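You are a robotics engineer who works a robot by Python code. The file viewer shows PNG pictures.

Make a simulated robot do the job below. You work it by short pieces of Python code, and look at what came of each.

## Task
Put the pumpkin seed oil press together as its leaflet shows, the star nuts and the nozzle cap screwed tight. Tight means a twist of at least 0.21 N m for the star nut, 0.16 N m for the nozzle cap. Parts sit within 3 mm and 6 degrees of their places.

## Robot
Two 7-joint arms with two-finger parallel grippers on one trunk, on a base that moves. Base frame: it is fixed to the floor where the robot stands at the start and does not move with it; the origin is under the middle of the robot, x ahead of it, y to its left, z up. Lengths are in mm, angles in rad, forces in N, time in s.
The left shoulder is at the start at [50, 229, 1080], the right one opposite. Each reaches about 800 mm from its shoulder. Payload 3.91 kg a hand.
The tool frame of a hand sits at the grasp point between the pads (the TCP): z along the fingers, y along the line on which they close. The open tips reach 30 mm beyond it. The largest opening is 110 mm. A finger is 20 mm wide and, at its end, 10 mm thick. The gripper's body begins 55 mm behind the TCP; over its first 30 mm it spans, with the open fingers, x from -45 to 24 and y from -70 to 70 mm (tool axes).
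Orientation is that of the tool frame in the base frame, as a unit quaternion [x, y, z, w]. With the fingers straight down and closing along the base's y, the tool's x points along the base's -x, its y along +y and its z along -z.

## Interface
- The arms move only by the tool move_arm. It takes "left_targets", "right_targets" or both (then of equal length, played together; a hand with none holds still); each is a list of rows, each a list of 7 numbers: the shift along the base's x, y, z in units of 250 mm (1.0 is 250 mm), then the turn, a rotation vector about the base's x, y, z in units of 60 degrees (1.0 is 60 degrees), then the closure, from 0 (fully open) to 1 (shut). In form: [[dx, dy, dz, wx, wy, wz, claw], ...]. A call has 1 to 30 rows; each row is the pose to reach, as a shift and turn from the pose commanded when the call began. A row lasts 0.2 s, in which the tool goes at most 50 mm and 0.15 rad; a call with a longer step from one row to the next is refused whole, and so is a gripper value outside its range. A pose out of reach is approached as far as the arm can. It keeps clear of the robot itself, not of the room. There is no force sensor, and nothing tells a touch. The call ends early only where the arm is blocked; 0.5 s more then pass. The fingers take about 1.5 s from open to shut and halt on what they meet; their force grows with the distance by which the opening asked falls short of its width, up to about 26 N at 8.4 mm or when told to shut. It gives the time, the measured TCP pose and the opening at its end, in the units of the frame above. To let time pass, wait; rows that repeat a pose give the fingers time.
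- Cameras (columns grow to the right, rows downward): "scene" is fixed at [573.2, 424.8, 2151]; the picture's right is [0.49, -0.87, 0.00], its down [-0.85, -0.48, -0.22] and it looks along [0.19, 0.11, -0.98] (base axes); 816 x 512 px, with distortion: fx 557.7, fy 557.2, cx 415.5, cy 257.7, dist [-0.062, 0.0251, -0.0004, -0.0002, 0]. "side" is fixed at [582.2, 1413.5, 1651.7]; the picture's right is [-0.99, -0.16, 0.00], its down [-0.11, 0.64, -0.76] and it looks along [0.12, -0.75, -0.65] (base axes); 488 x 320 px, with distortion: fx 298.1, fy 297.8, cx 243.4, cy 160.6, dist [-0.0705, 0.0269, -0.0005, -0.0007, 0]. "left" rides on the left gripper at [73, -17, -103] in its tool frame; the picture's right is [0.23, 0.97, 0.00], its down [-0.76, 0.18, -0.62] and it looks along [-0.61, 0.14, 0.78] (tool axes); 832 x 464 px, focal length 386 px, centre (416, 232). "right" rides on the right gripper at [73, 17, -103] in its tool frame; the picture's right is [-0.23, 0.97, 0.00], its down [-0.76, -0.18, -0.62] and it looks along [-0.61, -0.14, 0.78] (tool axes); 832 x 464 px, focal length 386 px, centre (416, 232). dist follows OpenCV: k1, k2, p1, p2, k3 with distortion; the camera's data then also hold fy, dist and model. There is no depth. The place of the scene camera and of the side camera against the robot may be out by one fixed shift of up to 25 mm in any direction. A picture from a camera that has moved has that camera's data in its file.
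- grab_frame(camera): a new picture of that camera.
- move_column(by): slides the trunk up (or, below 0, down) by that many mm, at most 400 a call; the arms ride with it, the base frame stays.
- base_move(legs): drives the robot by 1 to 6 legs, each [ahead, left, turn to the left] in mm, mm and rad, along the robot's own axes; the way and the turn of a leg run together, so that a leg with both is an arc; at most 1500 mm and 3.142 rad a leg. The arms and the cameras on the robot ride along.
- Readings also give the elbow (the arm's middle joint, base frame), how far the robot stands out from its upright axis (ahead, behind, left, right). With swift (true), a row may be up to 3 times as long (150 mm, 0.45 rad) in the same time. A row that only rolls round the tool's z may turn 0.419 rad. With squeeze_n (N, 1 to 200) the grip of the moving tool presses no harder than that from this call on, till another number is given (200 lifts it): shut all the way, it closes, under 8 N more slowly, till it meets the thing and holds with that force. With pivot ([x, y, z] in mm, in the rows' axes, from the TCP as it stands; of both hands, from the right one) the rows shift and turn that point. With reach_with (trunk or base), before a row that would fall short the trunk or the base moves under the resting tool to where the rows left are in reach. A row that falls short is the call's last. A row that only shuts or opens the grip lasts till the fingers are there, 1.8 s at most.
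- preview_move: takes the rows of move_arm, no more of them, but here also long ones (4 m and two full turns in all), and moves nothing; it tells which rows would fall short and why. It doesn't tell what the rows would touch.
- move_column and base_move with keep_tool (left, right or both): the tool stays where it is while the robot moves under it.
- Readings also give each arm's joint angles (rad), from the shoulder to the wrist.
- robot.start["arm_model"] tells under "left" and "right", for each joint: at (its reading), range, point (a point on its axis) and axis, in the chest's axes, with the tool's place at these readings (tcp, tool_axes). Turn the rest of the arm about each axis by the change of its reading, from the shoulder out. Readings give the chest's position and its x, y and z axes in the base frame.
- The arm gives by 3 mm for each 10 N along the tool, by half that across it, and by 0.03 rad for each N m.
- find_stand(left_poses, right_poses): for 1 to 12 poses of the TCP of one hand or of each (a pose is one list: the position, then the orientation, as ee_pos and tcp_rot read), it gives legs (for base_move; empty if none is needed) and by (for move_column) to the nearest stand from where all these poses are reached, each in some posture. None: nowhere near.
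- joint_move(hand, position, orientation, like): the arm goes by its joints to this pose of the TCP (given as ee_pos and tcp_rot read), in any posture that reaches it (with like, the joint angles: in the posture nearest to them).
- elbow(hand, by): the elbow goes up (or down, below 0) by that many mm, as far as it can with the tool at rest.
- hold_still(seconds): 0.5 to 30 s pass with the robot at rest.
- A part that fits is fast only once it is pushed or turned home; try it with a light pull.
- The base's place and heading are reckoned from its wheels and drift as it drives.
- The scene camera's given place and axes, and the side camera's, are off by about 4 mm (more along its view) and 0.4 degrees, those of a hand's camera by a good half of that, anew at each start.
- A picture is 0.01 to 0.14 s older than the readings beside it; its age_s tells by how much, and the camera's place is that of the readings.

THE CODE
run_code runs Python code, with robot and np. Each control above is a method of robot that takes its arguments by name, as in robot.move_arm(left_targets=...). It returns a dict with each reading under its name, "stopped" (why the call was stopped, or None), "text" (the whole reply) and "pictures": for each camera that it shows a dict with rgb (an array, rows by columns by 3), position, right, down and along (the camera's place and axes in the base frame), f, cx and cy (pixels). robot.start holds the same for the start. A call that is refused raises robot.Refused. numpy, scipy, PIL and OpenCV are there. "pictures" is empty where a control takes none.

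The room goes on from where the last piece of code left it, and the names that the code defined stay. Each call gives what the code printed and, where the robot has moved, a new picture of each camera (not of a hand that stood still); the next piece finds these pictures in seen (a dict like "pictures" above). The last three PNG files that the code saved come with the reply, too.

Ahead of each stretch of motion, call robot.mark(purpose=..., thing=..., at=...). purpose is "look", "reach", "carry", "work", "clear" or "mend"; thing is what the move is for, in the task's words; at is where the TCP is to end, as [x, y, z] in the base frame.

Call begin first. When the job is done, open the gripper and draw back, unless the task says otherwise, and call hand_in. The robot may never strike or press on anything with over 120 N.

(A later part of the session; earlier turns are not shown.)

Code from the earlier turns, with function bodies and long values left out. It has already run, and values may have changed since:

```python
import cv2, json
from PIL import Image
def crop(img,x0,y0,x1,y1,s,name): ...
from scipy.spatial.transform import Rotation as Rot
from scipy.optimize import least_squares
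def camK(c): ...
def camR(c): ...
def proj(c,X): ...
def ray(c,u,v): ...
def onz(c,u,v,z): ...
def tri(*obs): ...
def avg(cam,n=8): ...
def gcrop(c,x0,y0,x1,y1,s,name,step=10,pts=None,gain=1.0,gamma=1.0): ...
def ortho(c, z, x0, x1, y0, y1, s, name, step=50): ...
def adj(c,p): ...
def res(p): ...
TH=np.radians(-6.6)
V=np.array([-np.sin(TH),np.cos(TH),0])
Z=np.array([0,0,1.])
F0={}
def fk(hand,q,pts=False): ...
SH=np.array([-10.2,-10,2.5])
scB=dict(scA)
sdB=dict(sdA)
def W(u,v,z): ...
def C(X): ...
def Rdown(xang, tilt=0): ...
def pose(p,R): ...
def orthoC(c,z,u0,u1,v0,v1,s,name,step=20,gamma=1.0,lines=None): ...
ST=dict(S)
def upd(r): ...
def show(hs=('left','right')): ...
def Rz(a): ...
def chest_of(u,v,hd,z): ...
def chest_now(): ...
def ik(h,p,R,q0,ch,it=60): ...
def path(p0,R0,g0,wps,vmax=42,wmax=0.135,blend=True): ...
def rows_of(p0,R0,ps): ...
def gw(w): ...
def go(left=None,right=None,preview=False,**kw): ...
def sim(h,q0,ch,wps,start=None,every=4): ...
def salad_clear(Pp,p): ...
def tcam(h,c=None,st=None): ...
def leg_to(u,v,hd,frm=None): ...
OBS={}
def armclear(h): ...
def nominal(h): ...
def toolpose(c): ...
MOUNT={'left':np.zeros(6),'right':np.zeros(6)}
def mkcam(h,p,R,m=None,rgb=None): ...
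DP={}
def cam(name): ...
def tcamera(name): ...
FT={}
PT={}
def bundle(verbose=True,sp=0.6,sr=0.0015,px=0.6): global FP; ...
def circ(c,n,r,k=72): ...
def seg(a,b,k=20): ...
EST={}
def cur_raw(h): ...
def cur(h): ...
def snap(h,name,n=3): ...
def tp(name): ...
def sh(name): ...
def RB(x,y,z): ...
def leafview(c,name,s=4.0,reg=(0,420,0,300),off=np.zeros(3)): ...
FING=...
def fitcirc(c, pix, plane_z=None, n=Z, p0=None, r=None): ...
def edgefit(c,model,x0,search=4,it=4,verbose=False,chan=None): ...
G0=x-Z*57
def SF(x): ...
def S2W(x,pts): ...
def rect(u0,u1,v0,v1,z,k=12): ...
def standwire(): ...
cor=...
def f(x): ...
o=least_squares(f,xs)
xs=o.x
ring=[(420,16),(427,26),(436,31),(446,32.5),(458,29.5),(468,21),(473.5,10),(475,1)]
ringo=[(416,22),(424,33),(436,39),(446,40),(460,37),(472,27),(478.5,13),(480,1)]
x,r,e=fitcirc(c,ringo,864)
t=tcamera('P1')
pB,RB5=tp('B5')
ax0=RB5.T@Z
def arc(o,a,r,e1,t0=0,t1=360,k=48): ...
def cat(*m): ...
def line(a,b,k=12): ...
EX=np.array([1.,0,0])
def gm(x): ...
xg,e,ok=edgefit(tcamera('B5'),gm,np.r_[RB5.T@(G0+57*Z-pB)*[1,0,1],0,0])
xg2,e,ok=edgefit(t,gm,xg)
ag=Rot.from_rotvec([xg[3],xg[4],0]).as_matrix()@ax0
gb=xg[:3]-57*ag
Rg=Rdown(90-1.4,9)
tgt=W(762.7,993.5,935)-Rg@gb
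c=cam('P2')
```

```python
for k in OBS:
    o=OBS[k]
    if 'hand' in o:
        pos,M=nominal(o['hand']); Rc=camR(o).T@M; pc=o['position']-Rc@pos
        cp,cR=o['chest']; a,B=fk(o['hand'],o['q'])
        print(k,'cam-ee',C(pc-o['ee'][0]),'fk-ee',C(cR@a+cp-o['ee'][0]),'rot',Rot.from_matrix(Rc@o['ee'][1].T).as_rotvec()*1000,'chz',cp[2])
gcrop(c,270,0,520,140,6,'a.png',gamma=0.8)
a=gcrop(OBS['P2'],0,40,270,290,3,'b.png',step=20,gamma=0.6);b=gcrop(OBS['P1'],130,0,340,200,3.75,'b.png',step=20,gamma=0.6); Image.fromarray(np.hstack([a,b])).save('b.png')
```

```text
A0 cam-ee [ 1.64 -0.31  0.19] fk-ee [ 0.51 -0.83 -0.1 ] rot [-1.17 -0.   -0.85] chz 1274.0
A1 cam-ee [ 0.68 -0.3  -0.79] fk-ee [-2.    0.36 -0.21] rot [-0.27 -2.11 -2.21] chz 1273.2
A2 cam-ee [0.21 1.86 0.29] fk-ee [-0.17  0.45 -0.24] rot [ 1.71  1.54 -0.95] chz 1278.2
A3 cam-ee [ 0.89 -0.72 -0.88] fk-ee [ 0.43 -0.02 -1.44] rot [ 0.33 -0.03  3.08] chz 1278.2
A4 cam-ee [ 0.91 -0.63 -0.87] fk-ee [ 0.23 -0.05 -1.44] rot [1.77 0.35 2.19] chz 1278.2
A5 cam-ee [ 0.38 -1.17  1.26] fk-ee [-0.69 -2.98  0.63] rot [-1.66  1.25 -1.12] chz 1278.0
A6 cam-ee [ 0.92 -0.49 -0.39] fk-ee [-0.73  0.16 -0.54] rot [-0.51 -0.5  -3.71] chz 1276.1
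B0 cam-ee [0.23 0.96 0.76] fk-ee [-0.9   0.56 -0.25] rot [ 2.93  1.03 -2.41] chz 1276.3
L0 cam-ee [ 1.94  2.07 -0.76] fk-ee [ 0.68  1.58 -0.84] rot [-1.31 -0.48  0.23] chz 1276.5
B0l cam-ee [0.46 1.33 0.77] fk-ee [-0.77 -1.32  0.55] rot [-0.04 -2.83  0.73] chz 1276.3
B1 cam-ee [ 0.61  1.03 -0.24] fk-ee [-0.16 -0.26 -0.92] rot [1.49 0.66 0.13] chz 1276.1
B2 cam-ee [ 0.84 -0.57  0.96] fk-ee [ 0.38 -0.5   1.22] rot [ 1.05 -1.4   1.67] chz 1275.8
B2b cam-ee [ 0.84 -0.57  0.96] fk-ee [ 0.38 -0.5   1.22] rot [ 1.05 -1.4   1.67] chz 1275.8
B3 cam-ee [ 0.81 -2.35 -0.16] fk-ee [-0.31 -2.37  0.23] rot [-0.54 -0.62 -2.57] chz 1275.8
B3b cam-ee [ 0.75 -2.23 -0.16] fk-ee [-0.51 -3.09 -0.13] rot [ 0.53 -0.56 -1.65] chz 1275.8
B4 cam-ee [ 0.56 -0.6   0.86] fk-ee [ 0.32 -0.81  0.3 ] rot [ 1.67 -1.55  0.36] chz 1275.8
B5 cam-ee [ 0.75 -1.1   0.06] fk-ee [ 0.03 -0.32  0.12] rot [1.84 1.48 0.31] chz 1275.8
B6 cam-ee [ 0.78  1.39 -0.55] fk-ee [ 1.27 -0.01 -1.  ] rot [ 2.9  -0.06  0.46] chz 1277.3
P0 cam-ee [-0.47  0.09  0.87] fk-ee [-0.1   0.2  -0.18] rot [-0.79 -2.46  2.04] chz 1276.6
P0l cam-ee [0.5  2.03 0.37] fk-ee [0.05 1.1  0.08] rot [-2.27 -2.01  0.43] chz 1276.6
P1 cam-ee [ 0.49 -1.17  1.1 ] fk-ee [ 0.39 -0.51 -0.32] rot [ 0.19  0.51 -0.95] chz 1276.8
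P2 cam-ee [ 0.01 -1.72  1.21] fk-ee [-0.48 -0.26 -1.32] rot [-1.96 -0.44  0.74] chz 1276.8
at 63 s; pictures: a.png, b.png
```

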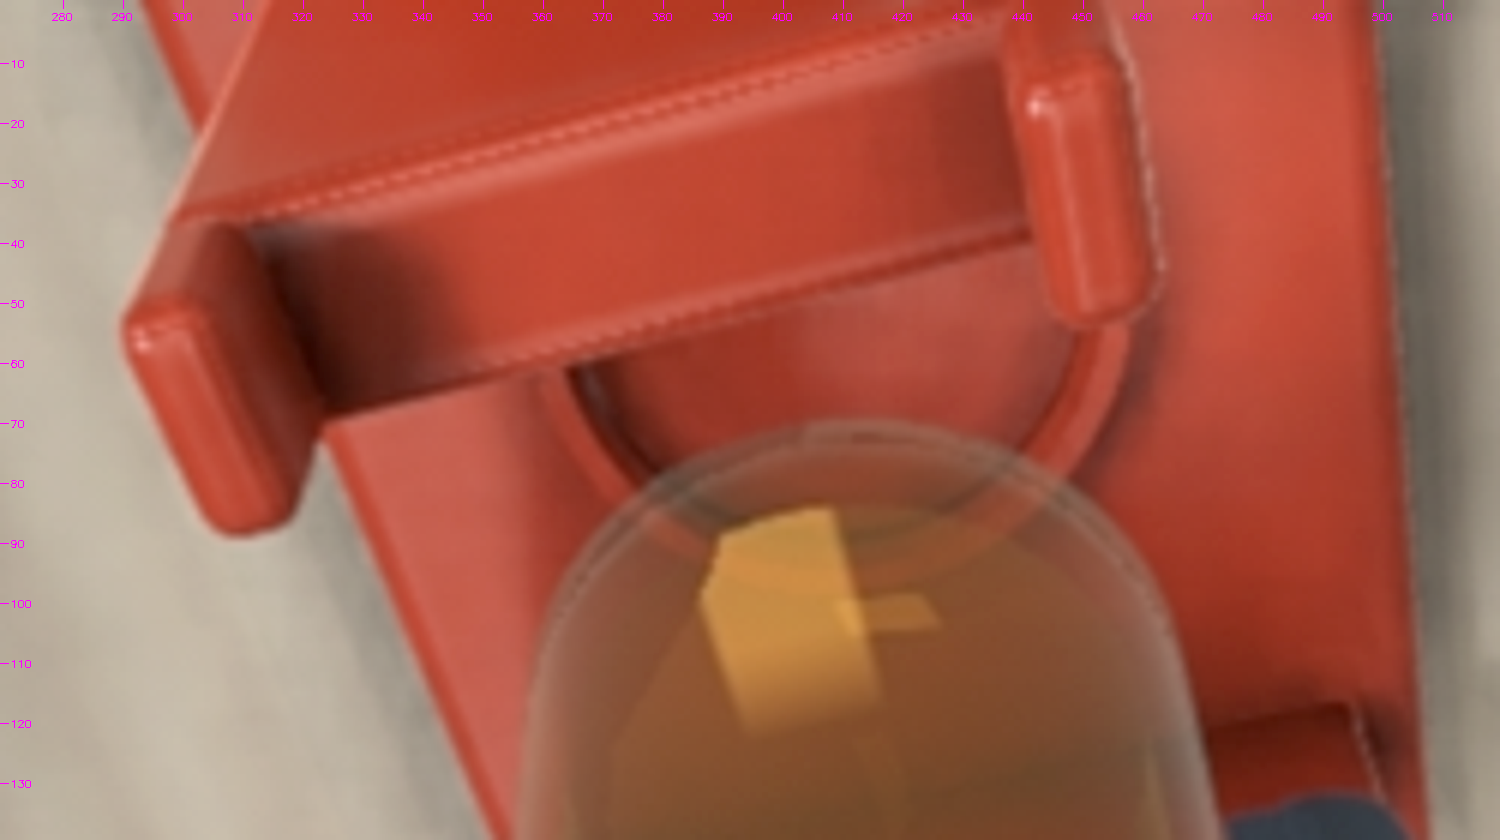

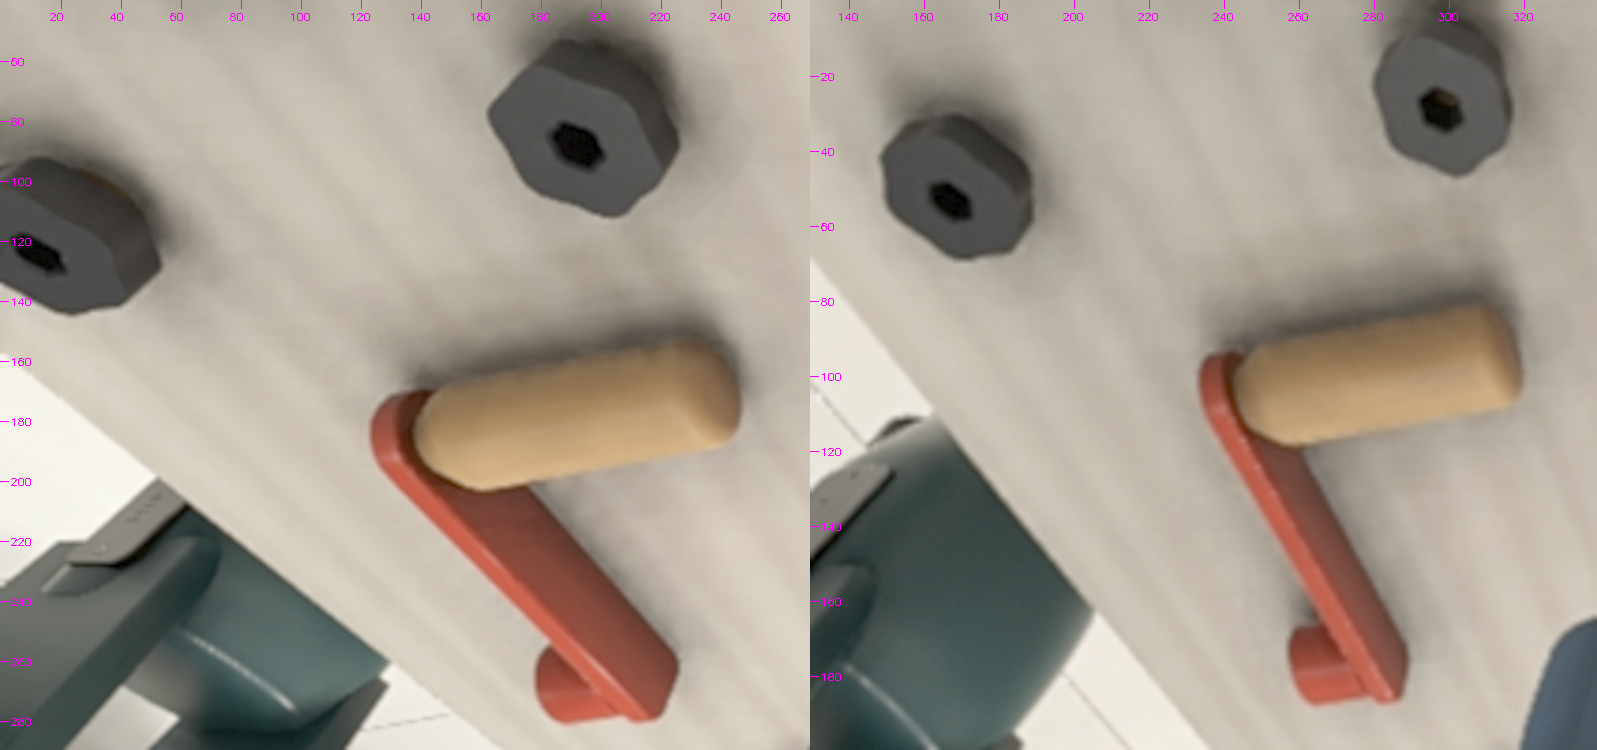

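```python
def toolpose(c):
    h=c['hand']; pos,M=nominal(h); Rc=camR(c).T@M; pc=c['position']-Rc@pos
    pe,Re=c['ee']; cp,cR=c['chest']; a,B=fk(h,c['q'])
    R=Rot.from_matrix([Rc,Re,cR@B]).mean(weights=[.45,.25,.3]).as_matrix()
    return .45*pc+.25*pe+.3*(cR@a+cp),R
from scipy.sparse import lil_matrix
def bundle(verbose=True,sp=0.8,sr=0.0015,px=0.6,only=None):
    global FP
    views=sorted({v for f in FT.values() for v in f}); names=list(FT); nv=len(views)
    TP={v:toolpose(OBS[v]) for v in views}
    X0=[PT[k] if k in PT else tri(*[(cam(v),*uv) for v,uv in FT[k].items()])[0] for k in names]
    JS=[[j for j,k in enumerate(names) if v in FT[k]] for v in views]; UV=[np.array([FT[names[j]][v] for j in js]) for v,js in zip(views,JS)]
    def unpack(x): return {'left':x[:6],'right':x[6:12]},x[12:15],x[15:15+6*nv].reshape(-1,6),x[15+6*nv:].reshape(-1,3)
    def f(x):
        m,fp,d,X=unpack(x); r=[]
        for i,v in enumerate(views):
            h=OBS[v]['hand']; c=mkcam(h,TP[v][0]+d[i,:3],Rot.from_rotvec(d[i,3:]).as_matrix()@TP[v][1],m[h])
            r.append(((proj(c,X[JS[i]])-UV[i])/px).ravel())
        tc={h:mkcam(h,np.zeros(3),np.eye(3),m[h]) for h in m}
        for h,w,sx,sy,uv in FING: r.append((proj(tc[h],[sx*(10+fp[0]),sy*(w/2+fp[1]),30+fp[2]])[0]-uv)/0.8)
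        sg=np.array([2,2,2,.004,.004,.004])
        r+= [m['left']/sg,m['right']/sg,fp/np.array([1,1.5,1.]),(d/np.array([sp]*3+[sr]*3)).ravel()]
        return np.concatenate(r)
    x=np.r_[MOUNT['left'],MOUNT['right'],0,0,0,np.concatenate([DP.get(v,np.zeros(6)) for v in views]),np.ravel(X0)]
    r=f(x); Sp=np.zeros((len(r),len(x)),bool); k=0
    for i in range(nv):
        for j in JS[i]:
            Sp[k:k+2,:12]=1; Sp[k:k+2,15+6*i:21+6*i]=1; Sp[k:k+2,15+6*nv+3*j:18+6*nv+3*j]=1; k+=2
    n1=2*len(FING)+15; Sp[k:k+n1,:15]=1; k+=n1
    for i in range(6*nv): Sp[k+i,15+i]=1
    groups=[[i] for i in range(15)]+[list(range(15+a,15+6*nv,6)) for a in range(6)]+[list(range(15+6*nv+a,len(x),3)) for a in range(3)]
    for it in range(8):
        r=f(x); J=np.zeros((len(r),len(x)))
        for g in groups:
            y=x.copy(); y[g]+=1e-5; dr=(f(y)-r)/1e-5
            for i in g: J[Sp[:,i],i]=dr[Sp[:,i]]
        w=1/(1+(r/2.5)**2); H=J.T@(J*w[:,None])+1e-9*np.eye(len(x)); x=x-np.linalg.solve(H,J.T@(w*r))
    m,FP,d,X=unpack(x); MOUNT.update(m); sd_=np.sqrt(np.diag(np.linalg.inv(H)))
    for i,v in enumerate(views): DP[v]=d[i]
    for j,k in enumerate(names): PT[k]=X[j]
    if verbose:
        for i,h in enumerate(m): print(h,m[h][:3],np.degrees(m[h][3:]),'+-',sd_[6*i:6*i+3],np.degrees(sd_[6*i+3:6*i+6]))
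        print('finger',FP,'rms',round(float(np.sqrt(np.mean(f(x)**2))),2))
        for i,v in enumerate(views):
            if verbose is True or v.startswith(verbose[0]): print(v,d[i,:3],d[i,3:]*1000)
        for k in names:
            if not k.startswith('s_') and(verbose is True or k.startswith(verbose)): print(k,C(PT[k]),{v:round(float(np.linalg.norm(proj(cam(v),PT[k])[0]-uv)),1) for v,uv in FT[k].items()})
def handmask(name):
    t=tcamera(name); m=np.full((464,832),255,np.uint8); h=OBS[name]['hand']; w=OBS[name]['w']
    poly=np.array([(0,275),(125,235),(730,325),(832,420),(832,464),(0,464)]);
    if h=='right': poly[:,0]=840-poly[:,0]
    cv2.fillPoly(m,[poly.astype(np.int32)],0)
    P_=proj(t,[(x,y,z) for x in(-14,30) for y in(-w/2-26,w/2+26) for z in(60,-50)]); 
    return m
def planematch(a,b,o,n,n_pts=25,tag=None,tol=12,test=None):
    """warp b onto a through the plane (o,n), track corners"""
    ca,cb=cam(a),cam(b); Ka,Kb=camK(ca),camK(cb); Ra,Rb=camR(ca),camR(cb)
    H=Kb@Rb@(np.eye(3)+np.outer(ca['position']-cb['position'],n)/((o-ca['position'])@n))@Ra.T@np.linalg.inv(Ka)
    ga=cv2.cvtColor(ca['rgb'],cv2.COLOR_RGB2GRAY); gb_=cv2.warpPerspective(cv2.cvtColor(cb['rgb'],cv2.COLOR_RGB2GRAY),H,(832,464),flags=cv2.INTER_CUBIC|cv2.WARP_INVERSE_MAP)
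    m=cv2.erode(handmask(a)&cv2.warpPerspective(handmask(b),H,(832,464),flags=cv2.INTER_NEAREST|cv2.WARP_INVERSE_MAP),np.ones((23,23),np.uint8))
    ps=cv2.goodFeaturesToTrack(ga,200,0.02,14,mask=m); out=[]
    if ps is None: return 0
    for x,y in ps[:,0].astype(int):
        s=8; T=tol
        if x<s+T or y<s+T or x>831-s-T or y>463-s-T: continue
        r=ray(ca,x,y); X=ca['position']+r*((o-ca['position'])@n)/(r@n)
        if test and not test(X): continue
        R_=cv2.matchTemplate(gb_[y-s-T:y+s+T+1,x-s-T:x+s+T+1],ga[y-s:y+s+1,x-s:x+s+1],cv2.TM_CCOEFF_NORMED); j,i=np.unravel_index(R_.argmax(),R_.shape)
        if R_.max()<0.88 or min(i,j)==0 or max(i,j)==2*T: continue
        dx=0.5*(R_[j,i-1]-R_[j,i+1])/(R_[j,i-1]-2*R_[j,i]+R_[j,i+1]); dy=0.5*(R_[j-1,i]-R_[j+1,i])/(R_[j-1,i]-2*R_[j,i]+R_[j+1,i])
        q=H@[x+i-T+dx,y+j-T+dy,1]; out.append(((float(x),float(y)),tuple(q[:2]/q[2])))
    if len(out)>=6:
        _,inl=cv2.findHomography(np.float32([o_[0] for o_ in out]),np.float32([o_[1] for o_ in out]),cv2.RANSAC,1.2); out=[o_ for o_,k in zip(out,inl.ravel()) if k]
    for i,(pa,pb) in enumerate(out[:n_pts]): FT[f's_{a}_{b}_{i}']={a:pa,b:pb}
    return len(out)
tl,tr,br,bl=[F0[k]+SH for k in('lf_tl','lf_tr','lf_br','lf_bl')]
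LN=np.cross(tr-tl,bl-tl); LN/=np.linalg.norm(LN); LN=Rz(np.radians(-1.4))@LN; LO=(bl+br)/2+W(3,-8,-8)
onleaf=lambda X: 865<X[2]<1110 and 715<C(X)[1]<1125
print(planematch('P1','P2',LO,LN,test=onleaf))
FT.update({'P_nut1':{'P1':(298,29),'P2':(192,88.3)},'P_nut2':{'P1':(167,53),'P2':(12,124)},'P_postbl':{'P1':(501,56.3),'P2':(494.5,116.5)},'P_prong':{'P1':(416,13.5),'P2':(309.5,84.5)},
 'P_orange':{'P0':(657.5,45)}})
del FT['P_orange']
bundle('P')
c=cam('P2')
inner=[(364.3,60.5),(370,71),(378,79),(439,75.5),(446,66),(449.5,56)]; outer=[(359.5,62),(364,73),(371,83),(445,79.5),(453,69),(457.7,56),(410,97)]
for z in(861,864):
    for r_ in(inner,outer): x,r,e=fitcirc(c,r_,z); print(C(x),r,e)
zt=PT['P_prong'][2]; print([C(onz(c,*p,zt)) for p in[(297,52.5),(309.5,87),(449,13),(453,52)]])
```

```text
23
left [-1.33 -1.32  2.03] [ 0.12 -0.29  0.03] +- [0.59 0.33 1.02] [0.09 0.13 0.11]
right [-0.51 -0.57  1.65] [0.05 0.   0.02] +- [0.57 0.43 1.05] [0.13 0.15 0.12]
finger [-0.54  0.48 -0.91] rms 0.32
P1 [ 0.56 -0.14  0.16] [ 0.27 -1.28 -0.4 ]
P2 [-0.56  0.14 -0.16] [-0.36  0.94  0.47]
P_nut1 [ 638.28 1005.91  867.4 ] {'P1': 0.1, 'P2': 0.1}
P_nut2 [ 520.14 1014.63  867.22] {'P1': 0.2, 'P2': 0.1}
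P_postbl [805.83 936.53 860.61] {'P1': 0.5, 'P2': 0.3}
P_prong [ 741.53 1033.08  971.06] {'P1': 0.0, 'P2': 0.0}
[762.47 993.58 861.  ] 25.077086137049314 0.1581372087569335
[762.64 992.13 861.  ] 28.594005512925975 0.5242137061599976
[762.74 994.74 864.  ] 24.73704294483977 0.15599287851514632
[762.91 993.3  864.  ] 28.206273158613392 0.517105407884852
[array([ 742.31, 1042.53,  971.06]), array([ 741.18, 1032.36,  971.06]), array([ 785.39, 1041.43,  971.06]), array([ 784.6 , 1031.21,  971.06])]
at 63 s; pictures: none, as the robot has not moved
```

```python
EST['right']=(ST['time_s'],tp('P2'))
RING2=W(762.7,993.5,860.6)
tgt=RING2+Z*9-Rg@gb
go(right=[(tgt+Z*20,Rg,1,25),(tgt,Rg,1,10)]); snap('right','P3'); sh('P3')
c=cam('P3'); p,R=tp('P3'); print('bottom',C(p+R@gb))
gcrop(c,320,20,520,200,6,'a.png',pts=proj(c,np.vstack([circ(RING2+Z*3,Z,28.3),circ(RING2+Z*3,Z,25)])),gamma=0.7)
```

```text
P3 fused [764.88 992.09 924.89] x [0.0234, 0.9878, -0.154] z [-0.0044, -0.1539, -0.9881] w 44.9
bottom [764.84 992.86 869.35]
at 65 s; pictures: scene, right, side, a.png
```

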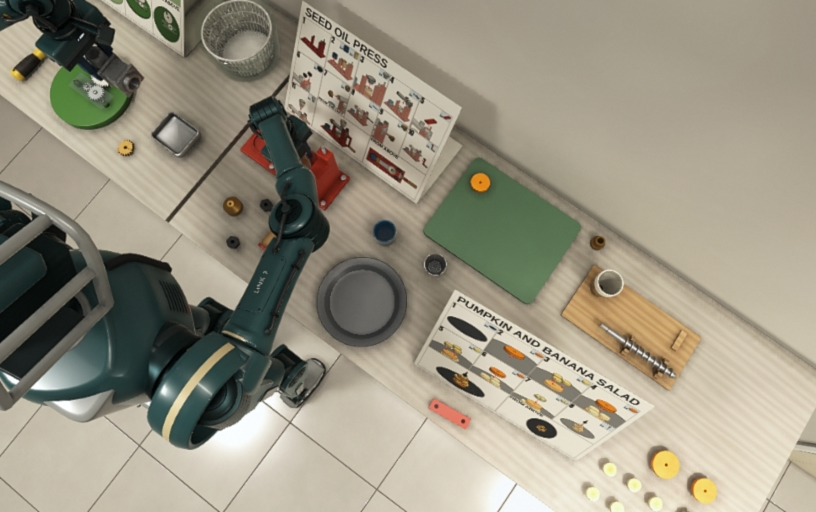

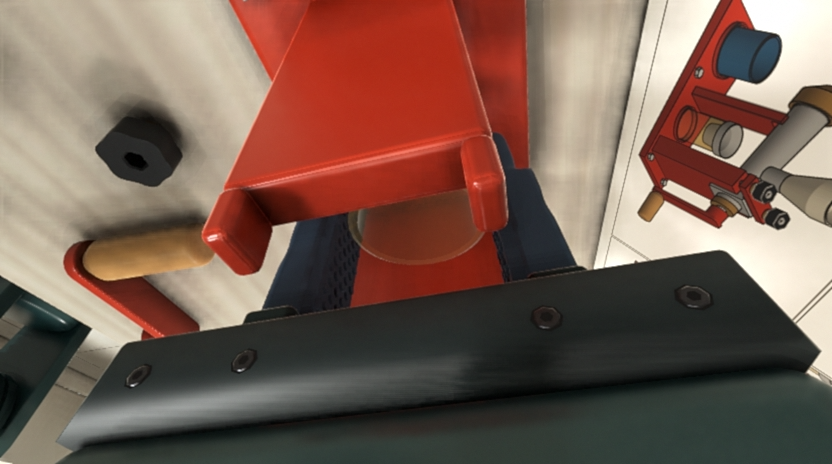

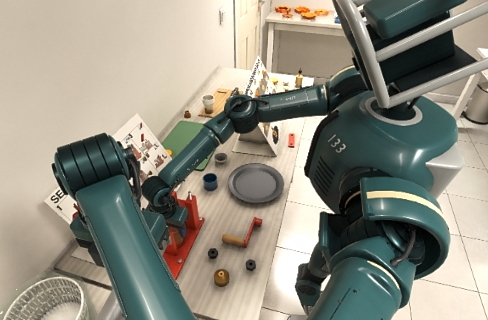

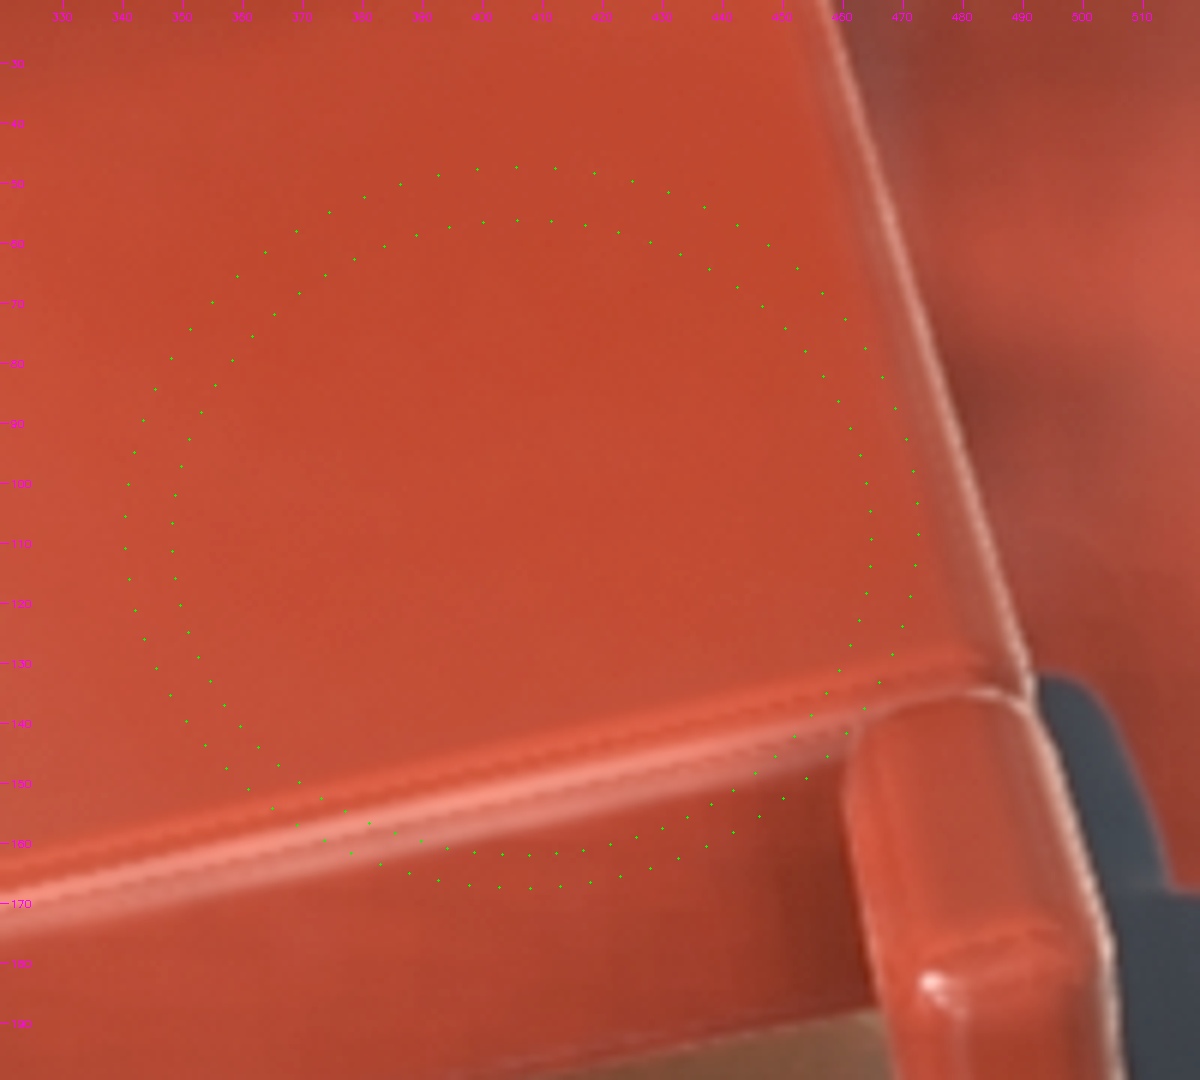

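```python
print(planematch('P2','P3',LO,LN,test=onleaf))
FT['P_nut1']['P3']=(135.3,159.5)
bundle('P')
c=cam('P3'); p,R=tp('P3'); print('bottom',C(p+R@gb))
pr=[W(742.31,1042.53,971.06),W(741.18,1032.36,971.06),W(785.39,1041.43,971.06),W(784.6,1031.21,971.06),PT['P_nut1']]
gcrop(c,90,90,530,290,3.4,'a.png',pts=proj(c,pr),gamma=0.7,step=20)
```

```text
22
left [-1.33 -1.32  2.01] [ 0.12 -0.29  0.03] +- [0.59 0.33 1.02] [0.09 0.13 0.11]
right [-0.58 -0.61  1.58] [0.04 0.03 0.  ] +- [0.56 0.42 1.05] [0.13 0.14 0.12]
finger [-0.54  0.48 -0.93] rms 0.28
P1 [0.63 0.03 0.19] [ 0.41 -1.33 -0.34]
P2 [-0.39  0.33 -0.35] [-0.35  0.9   0.48]
P3 [-0.2  -0.36  0.16] [ 0.01  0.   -0.04]
P_nut1 [ 638.02 1005.95  866.51] {'P1': 0.1, 'P2': 0.1, 'P3': 0.1}
P_nut2 [ 519.83 1014.73  866.64] {'P1': 0.2, 'P2': 0.1}
P_postbl [806.03 936.66 860.16] {'P1': 0.5, 'P2': 0.3}
P_prong [ 741.58 1033.19  970.68] {'P1': 0.0, 'P2': 0.0}
bottom [764.68 992.49 869.5 ]
at 65 s; pictures: a.png
```

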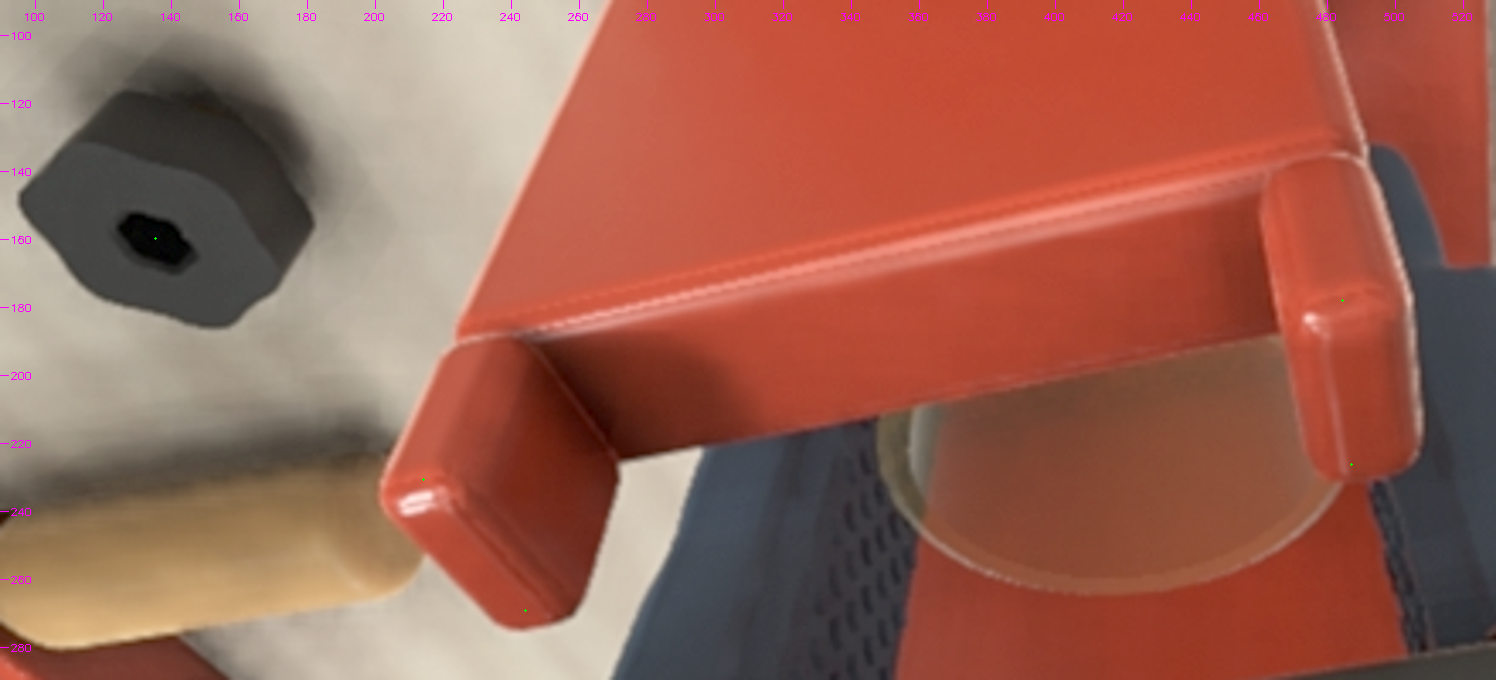

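```python
EST['right']=(ST['time_s'],tp('P3'))
tgt=RING2+Z*1.0-Rg@gb
go(right=[(tgt+Z*6,Rg,1,4),(tgt,Rg,1,3)]); snap('right','P4'); sh('P4')
print(planematch('P3','P4',LO,LN,test=onleaf)); bundle(False)
p,R=tp('P4'); print('bottom',C(p+R@gb),DP['P4'])
gcrop(cam('P4'),90,90,530,300,3.4,'a.png',pts=proj(cam('P4'),pr),gamma=0.7,step=20)
```

```text
P4 fused [762.03 993.58 918.71] x [0.0245, 0.9865, -0.162] z [0.0012, -0.162, -0.9868] w 44.9
37
bottom [762.36 993.76 863.09] [ 0.03 -0.13 -0.06 -0.    0.    0.  ]
at 66 s; pictures: scene, right, side, a.png
```

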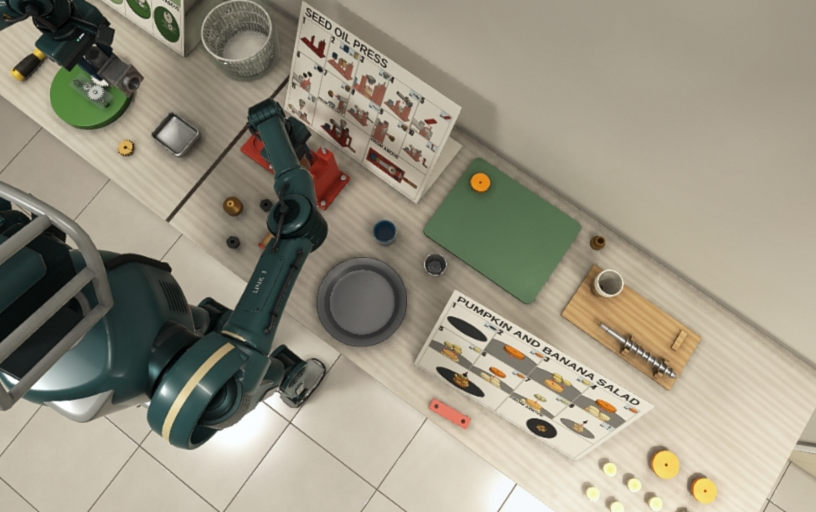

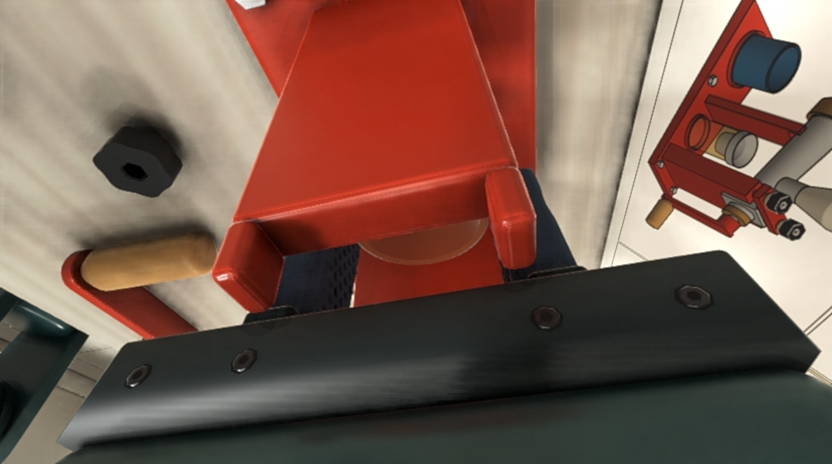

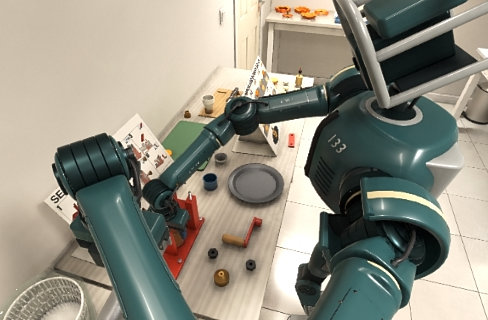

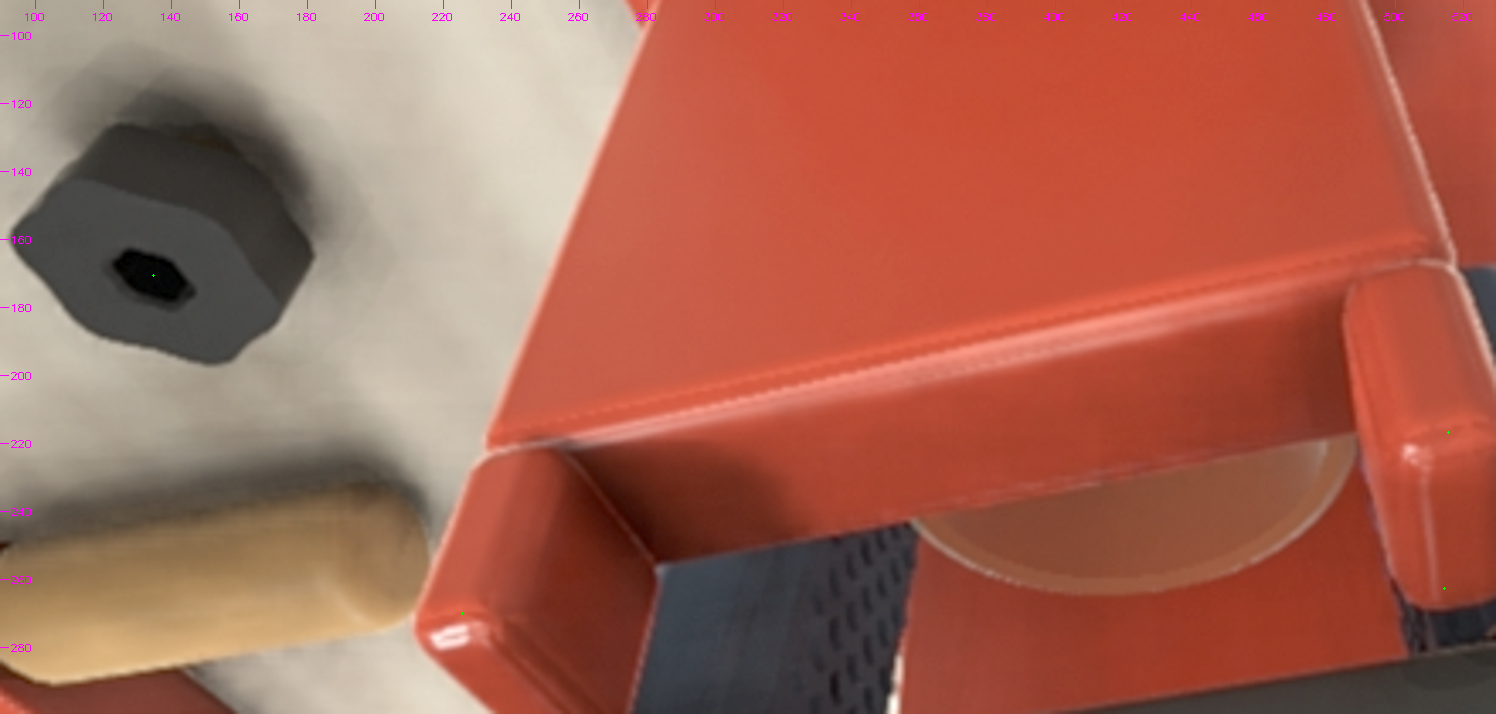

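```python
p,R=cur('right')
robot.mark(purpose='clear',thing='oil glass',at=[float(x) for x in p+Z*140])
go(right=[(None,None,gw(60))]); 
go(right=[(p+Z*40-V*1,Rg,gw(62),20),(p+Z*140+V*10,Rdown(88.6,3),gw(75),35)]); snap('right','P5'); sh('P5')
c=cam('P5'); gcrop(c,300,0,560,240,5,'a.png',pts=proj(c,np.vstack([circ(RING2+Z*57,Z,22.85),circ(RING2+Z*3,Z,28.3)])),gamma=0.7)
```

```text
P5 fused [ 763.13 1001.98 1057.72] x [0.0265, 0.9984, -0.0495] z [-0.0072, -0.0493, -0.9988] w 74.8
at 69 s; pictures: scene, right, side, a.png
```

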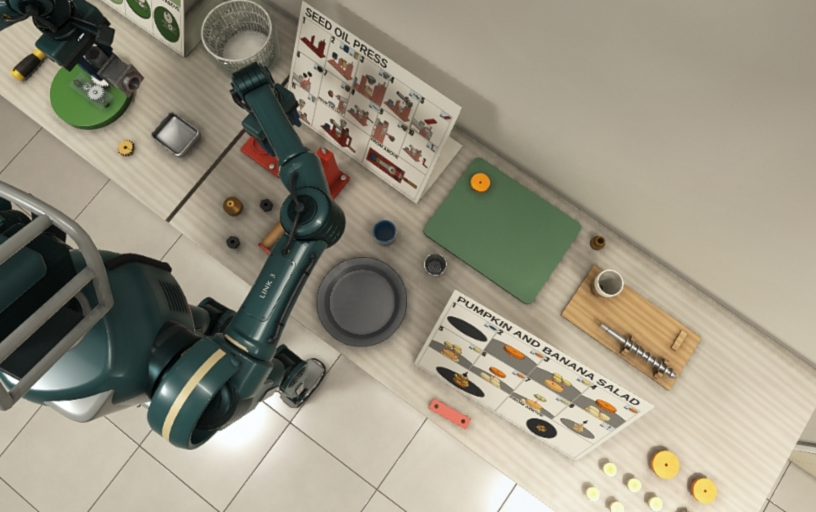

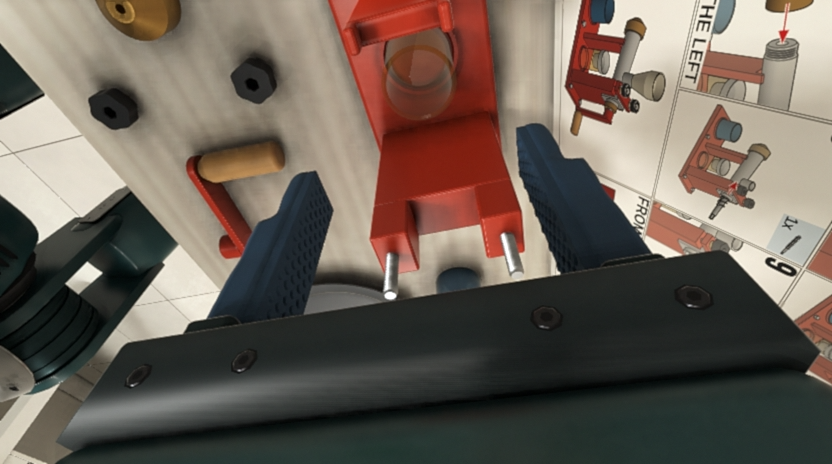

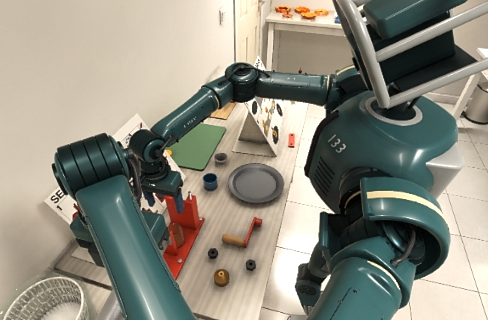

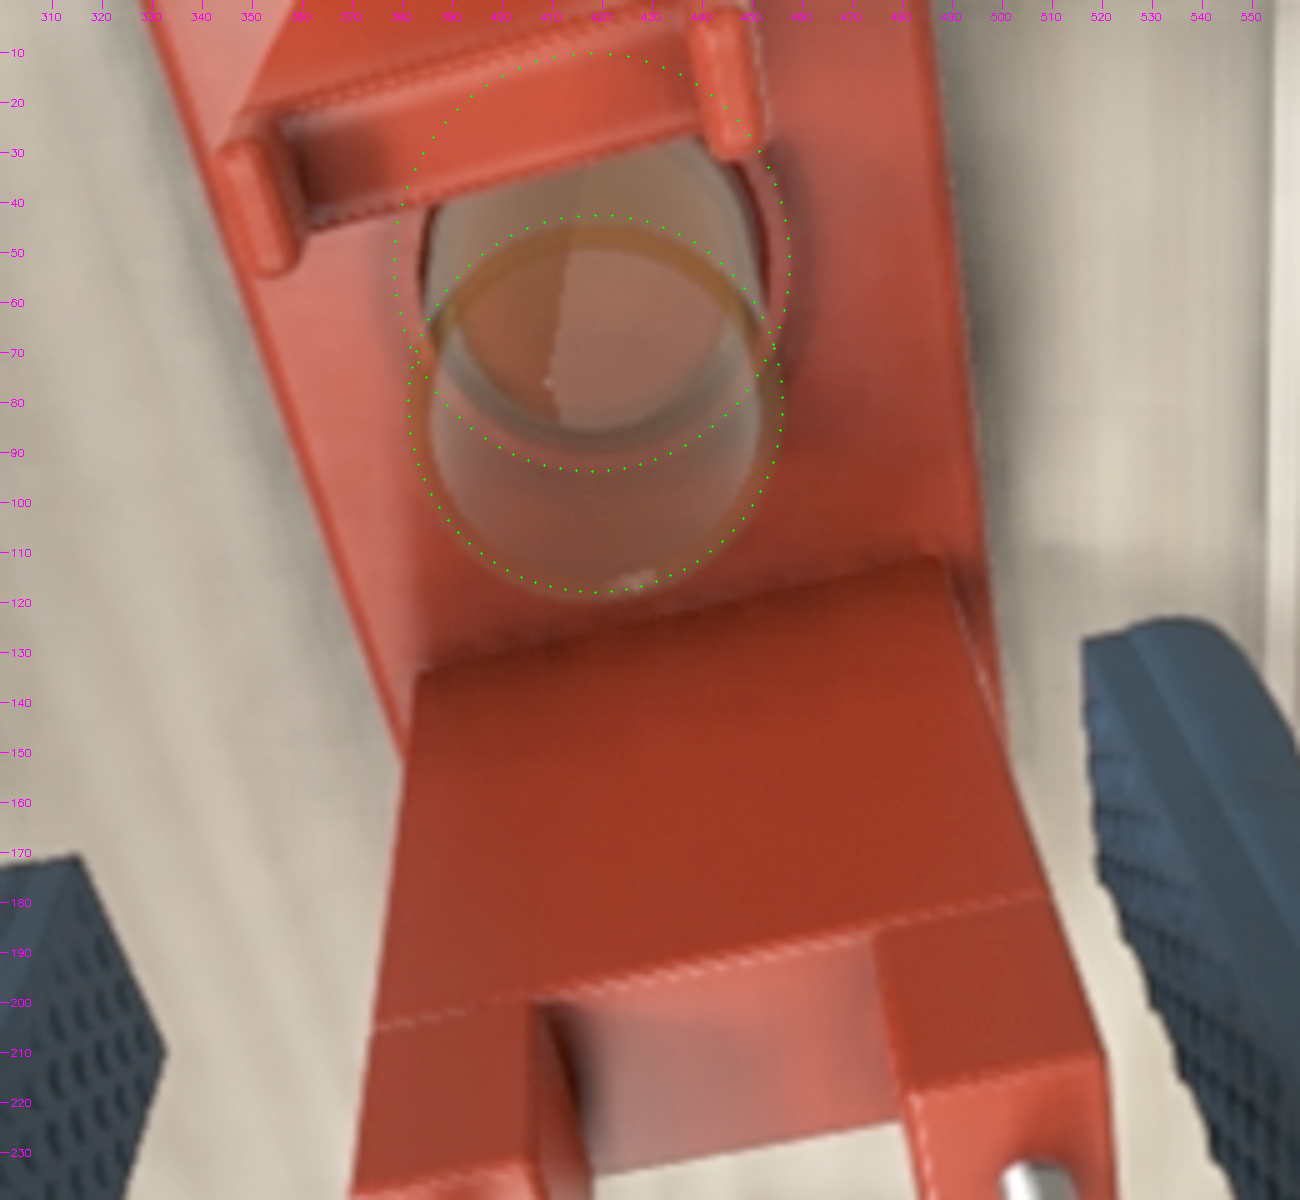

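```python
gcrop(c,355,165,545,305,7.5,'a.png',gamma=0.8)
gcrop(c,80,0,300,270,4,'b.png',gamma=0.6)
leafview(c,'c.png',4,(0,300,100,320),off=W(3,-8,-8))
```

```text
at 69 s; pictures: a.png, b.png, c.png
```

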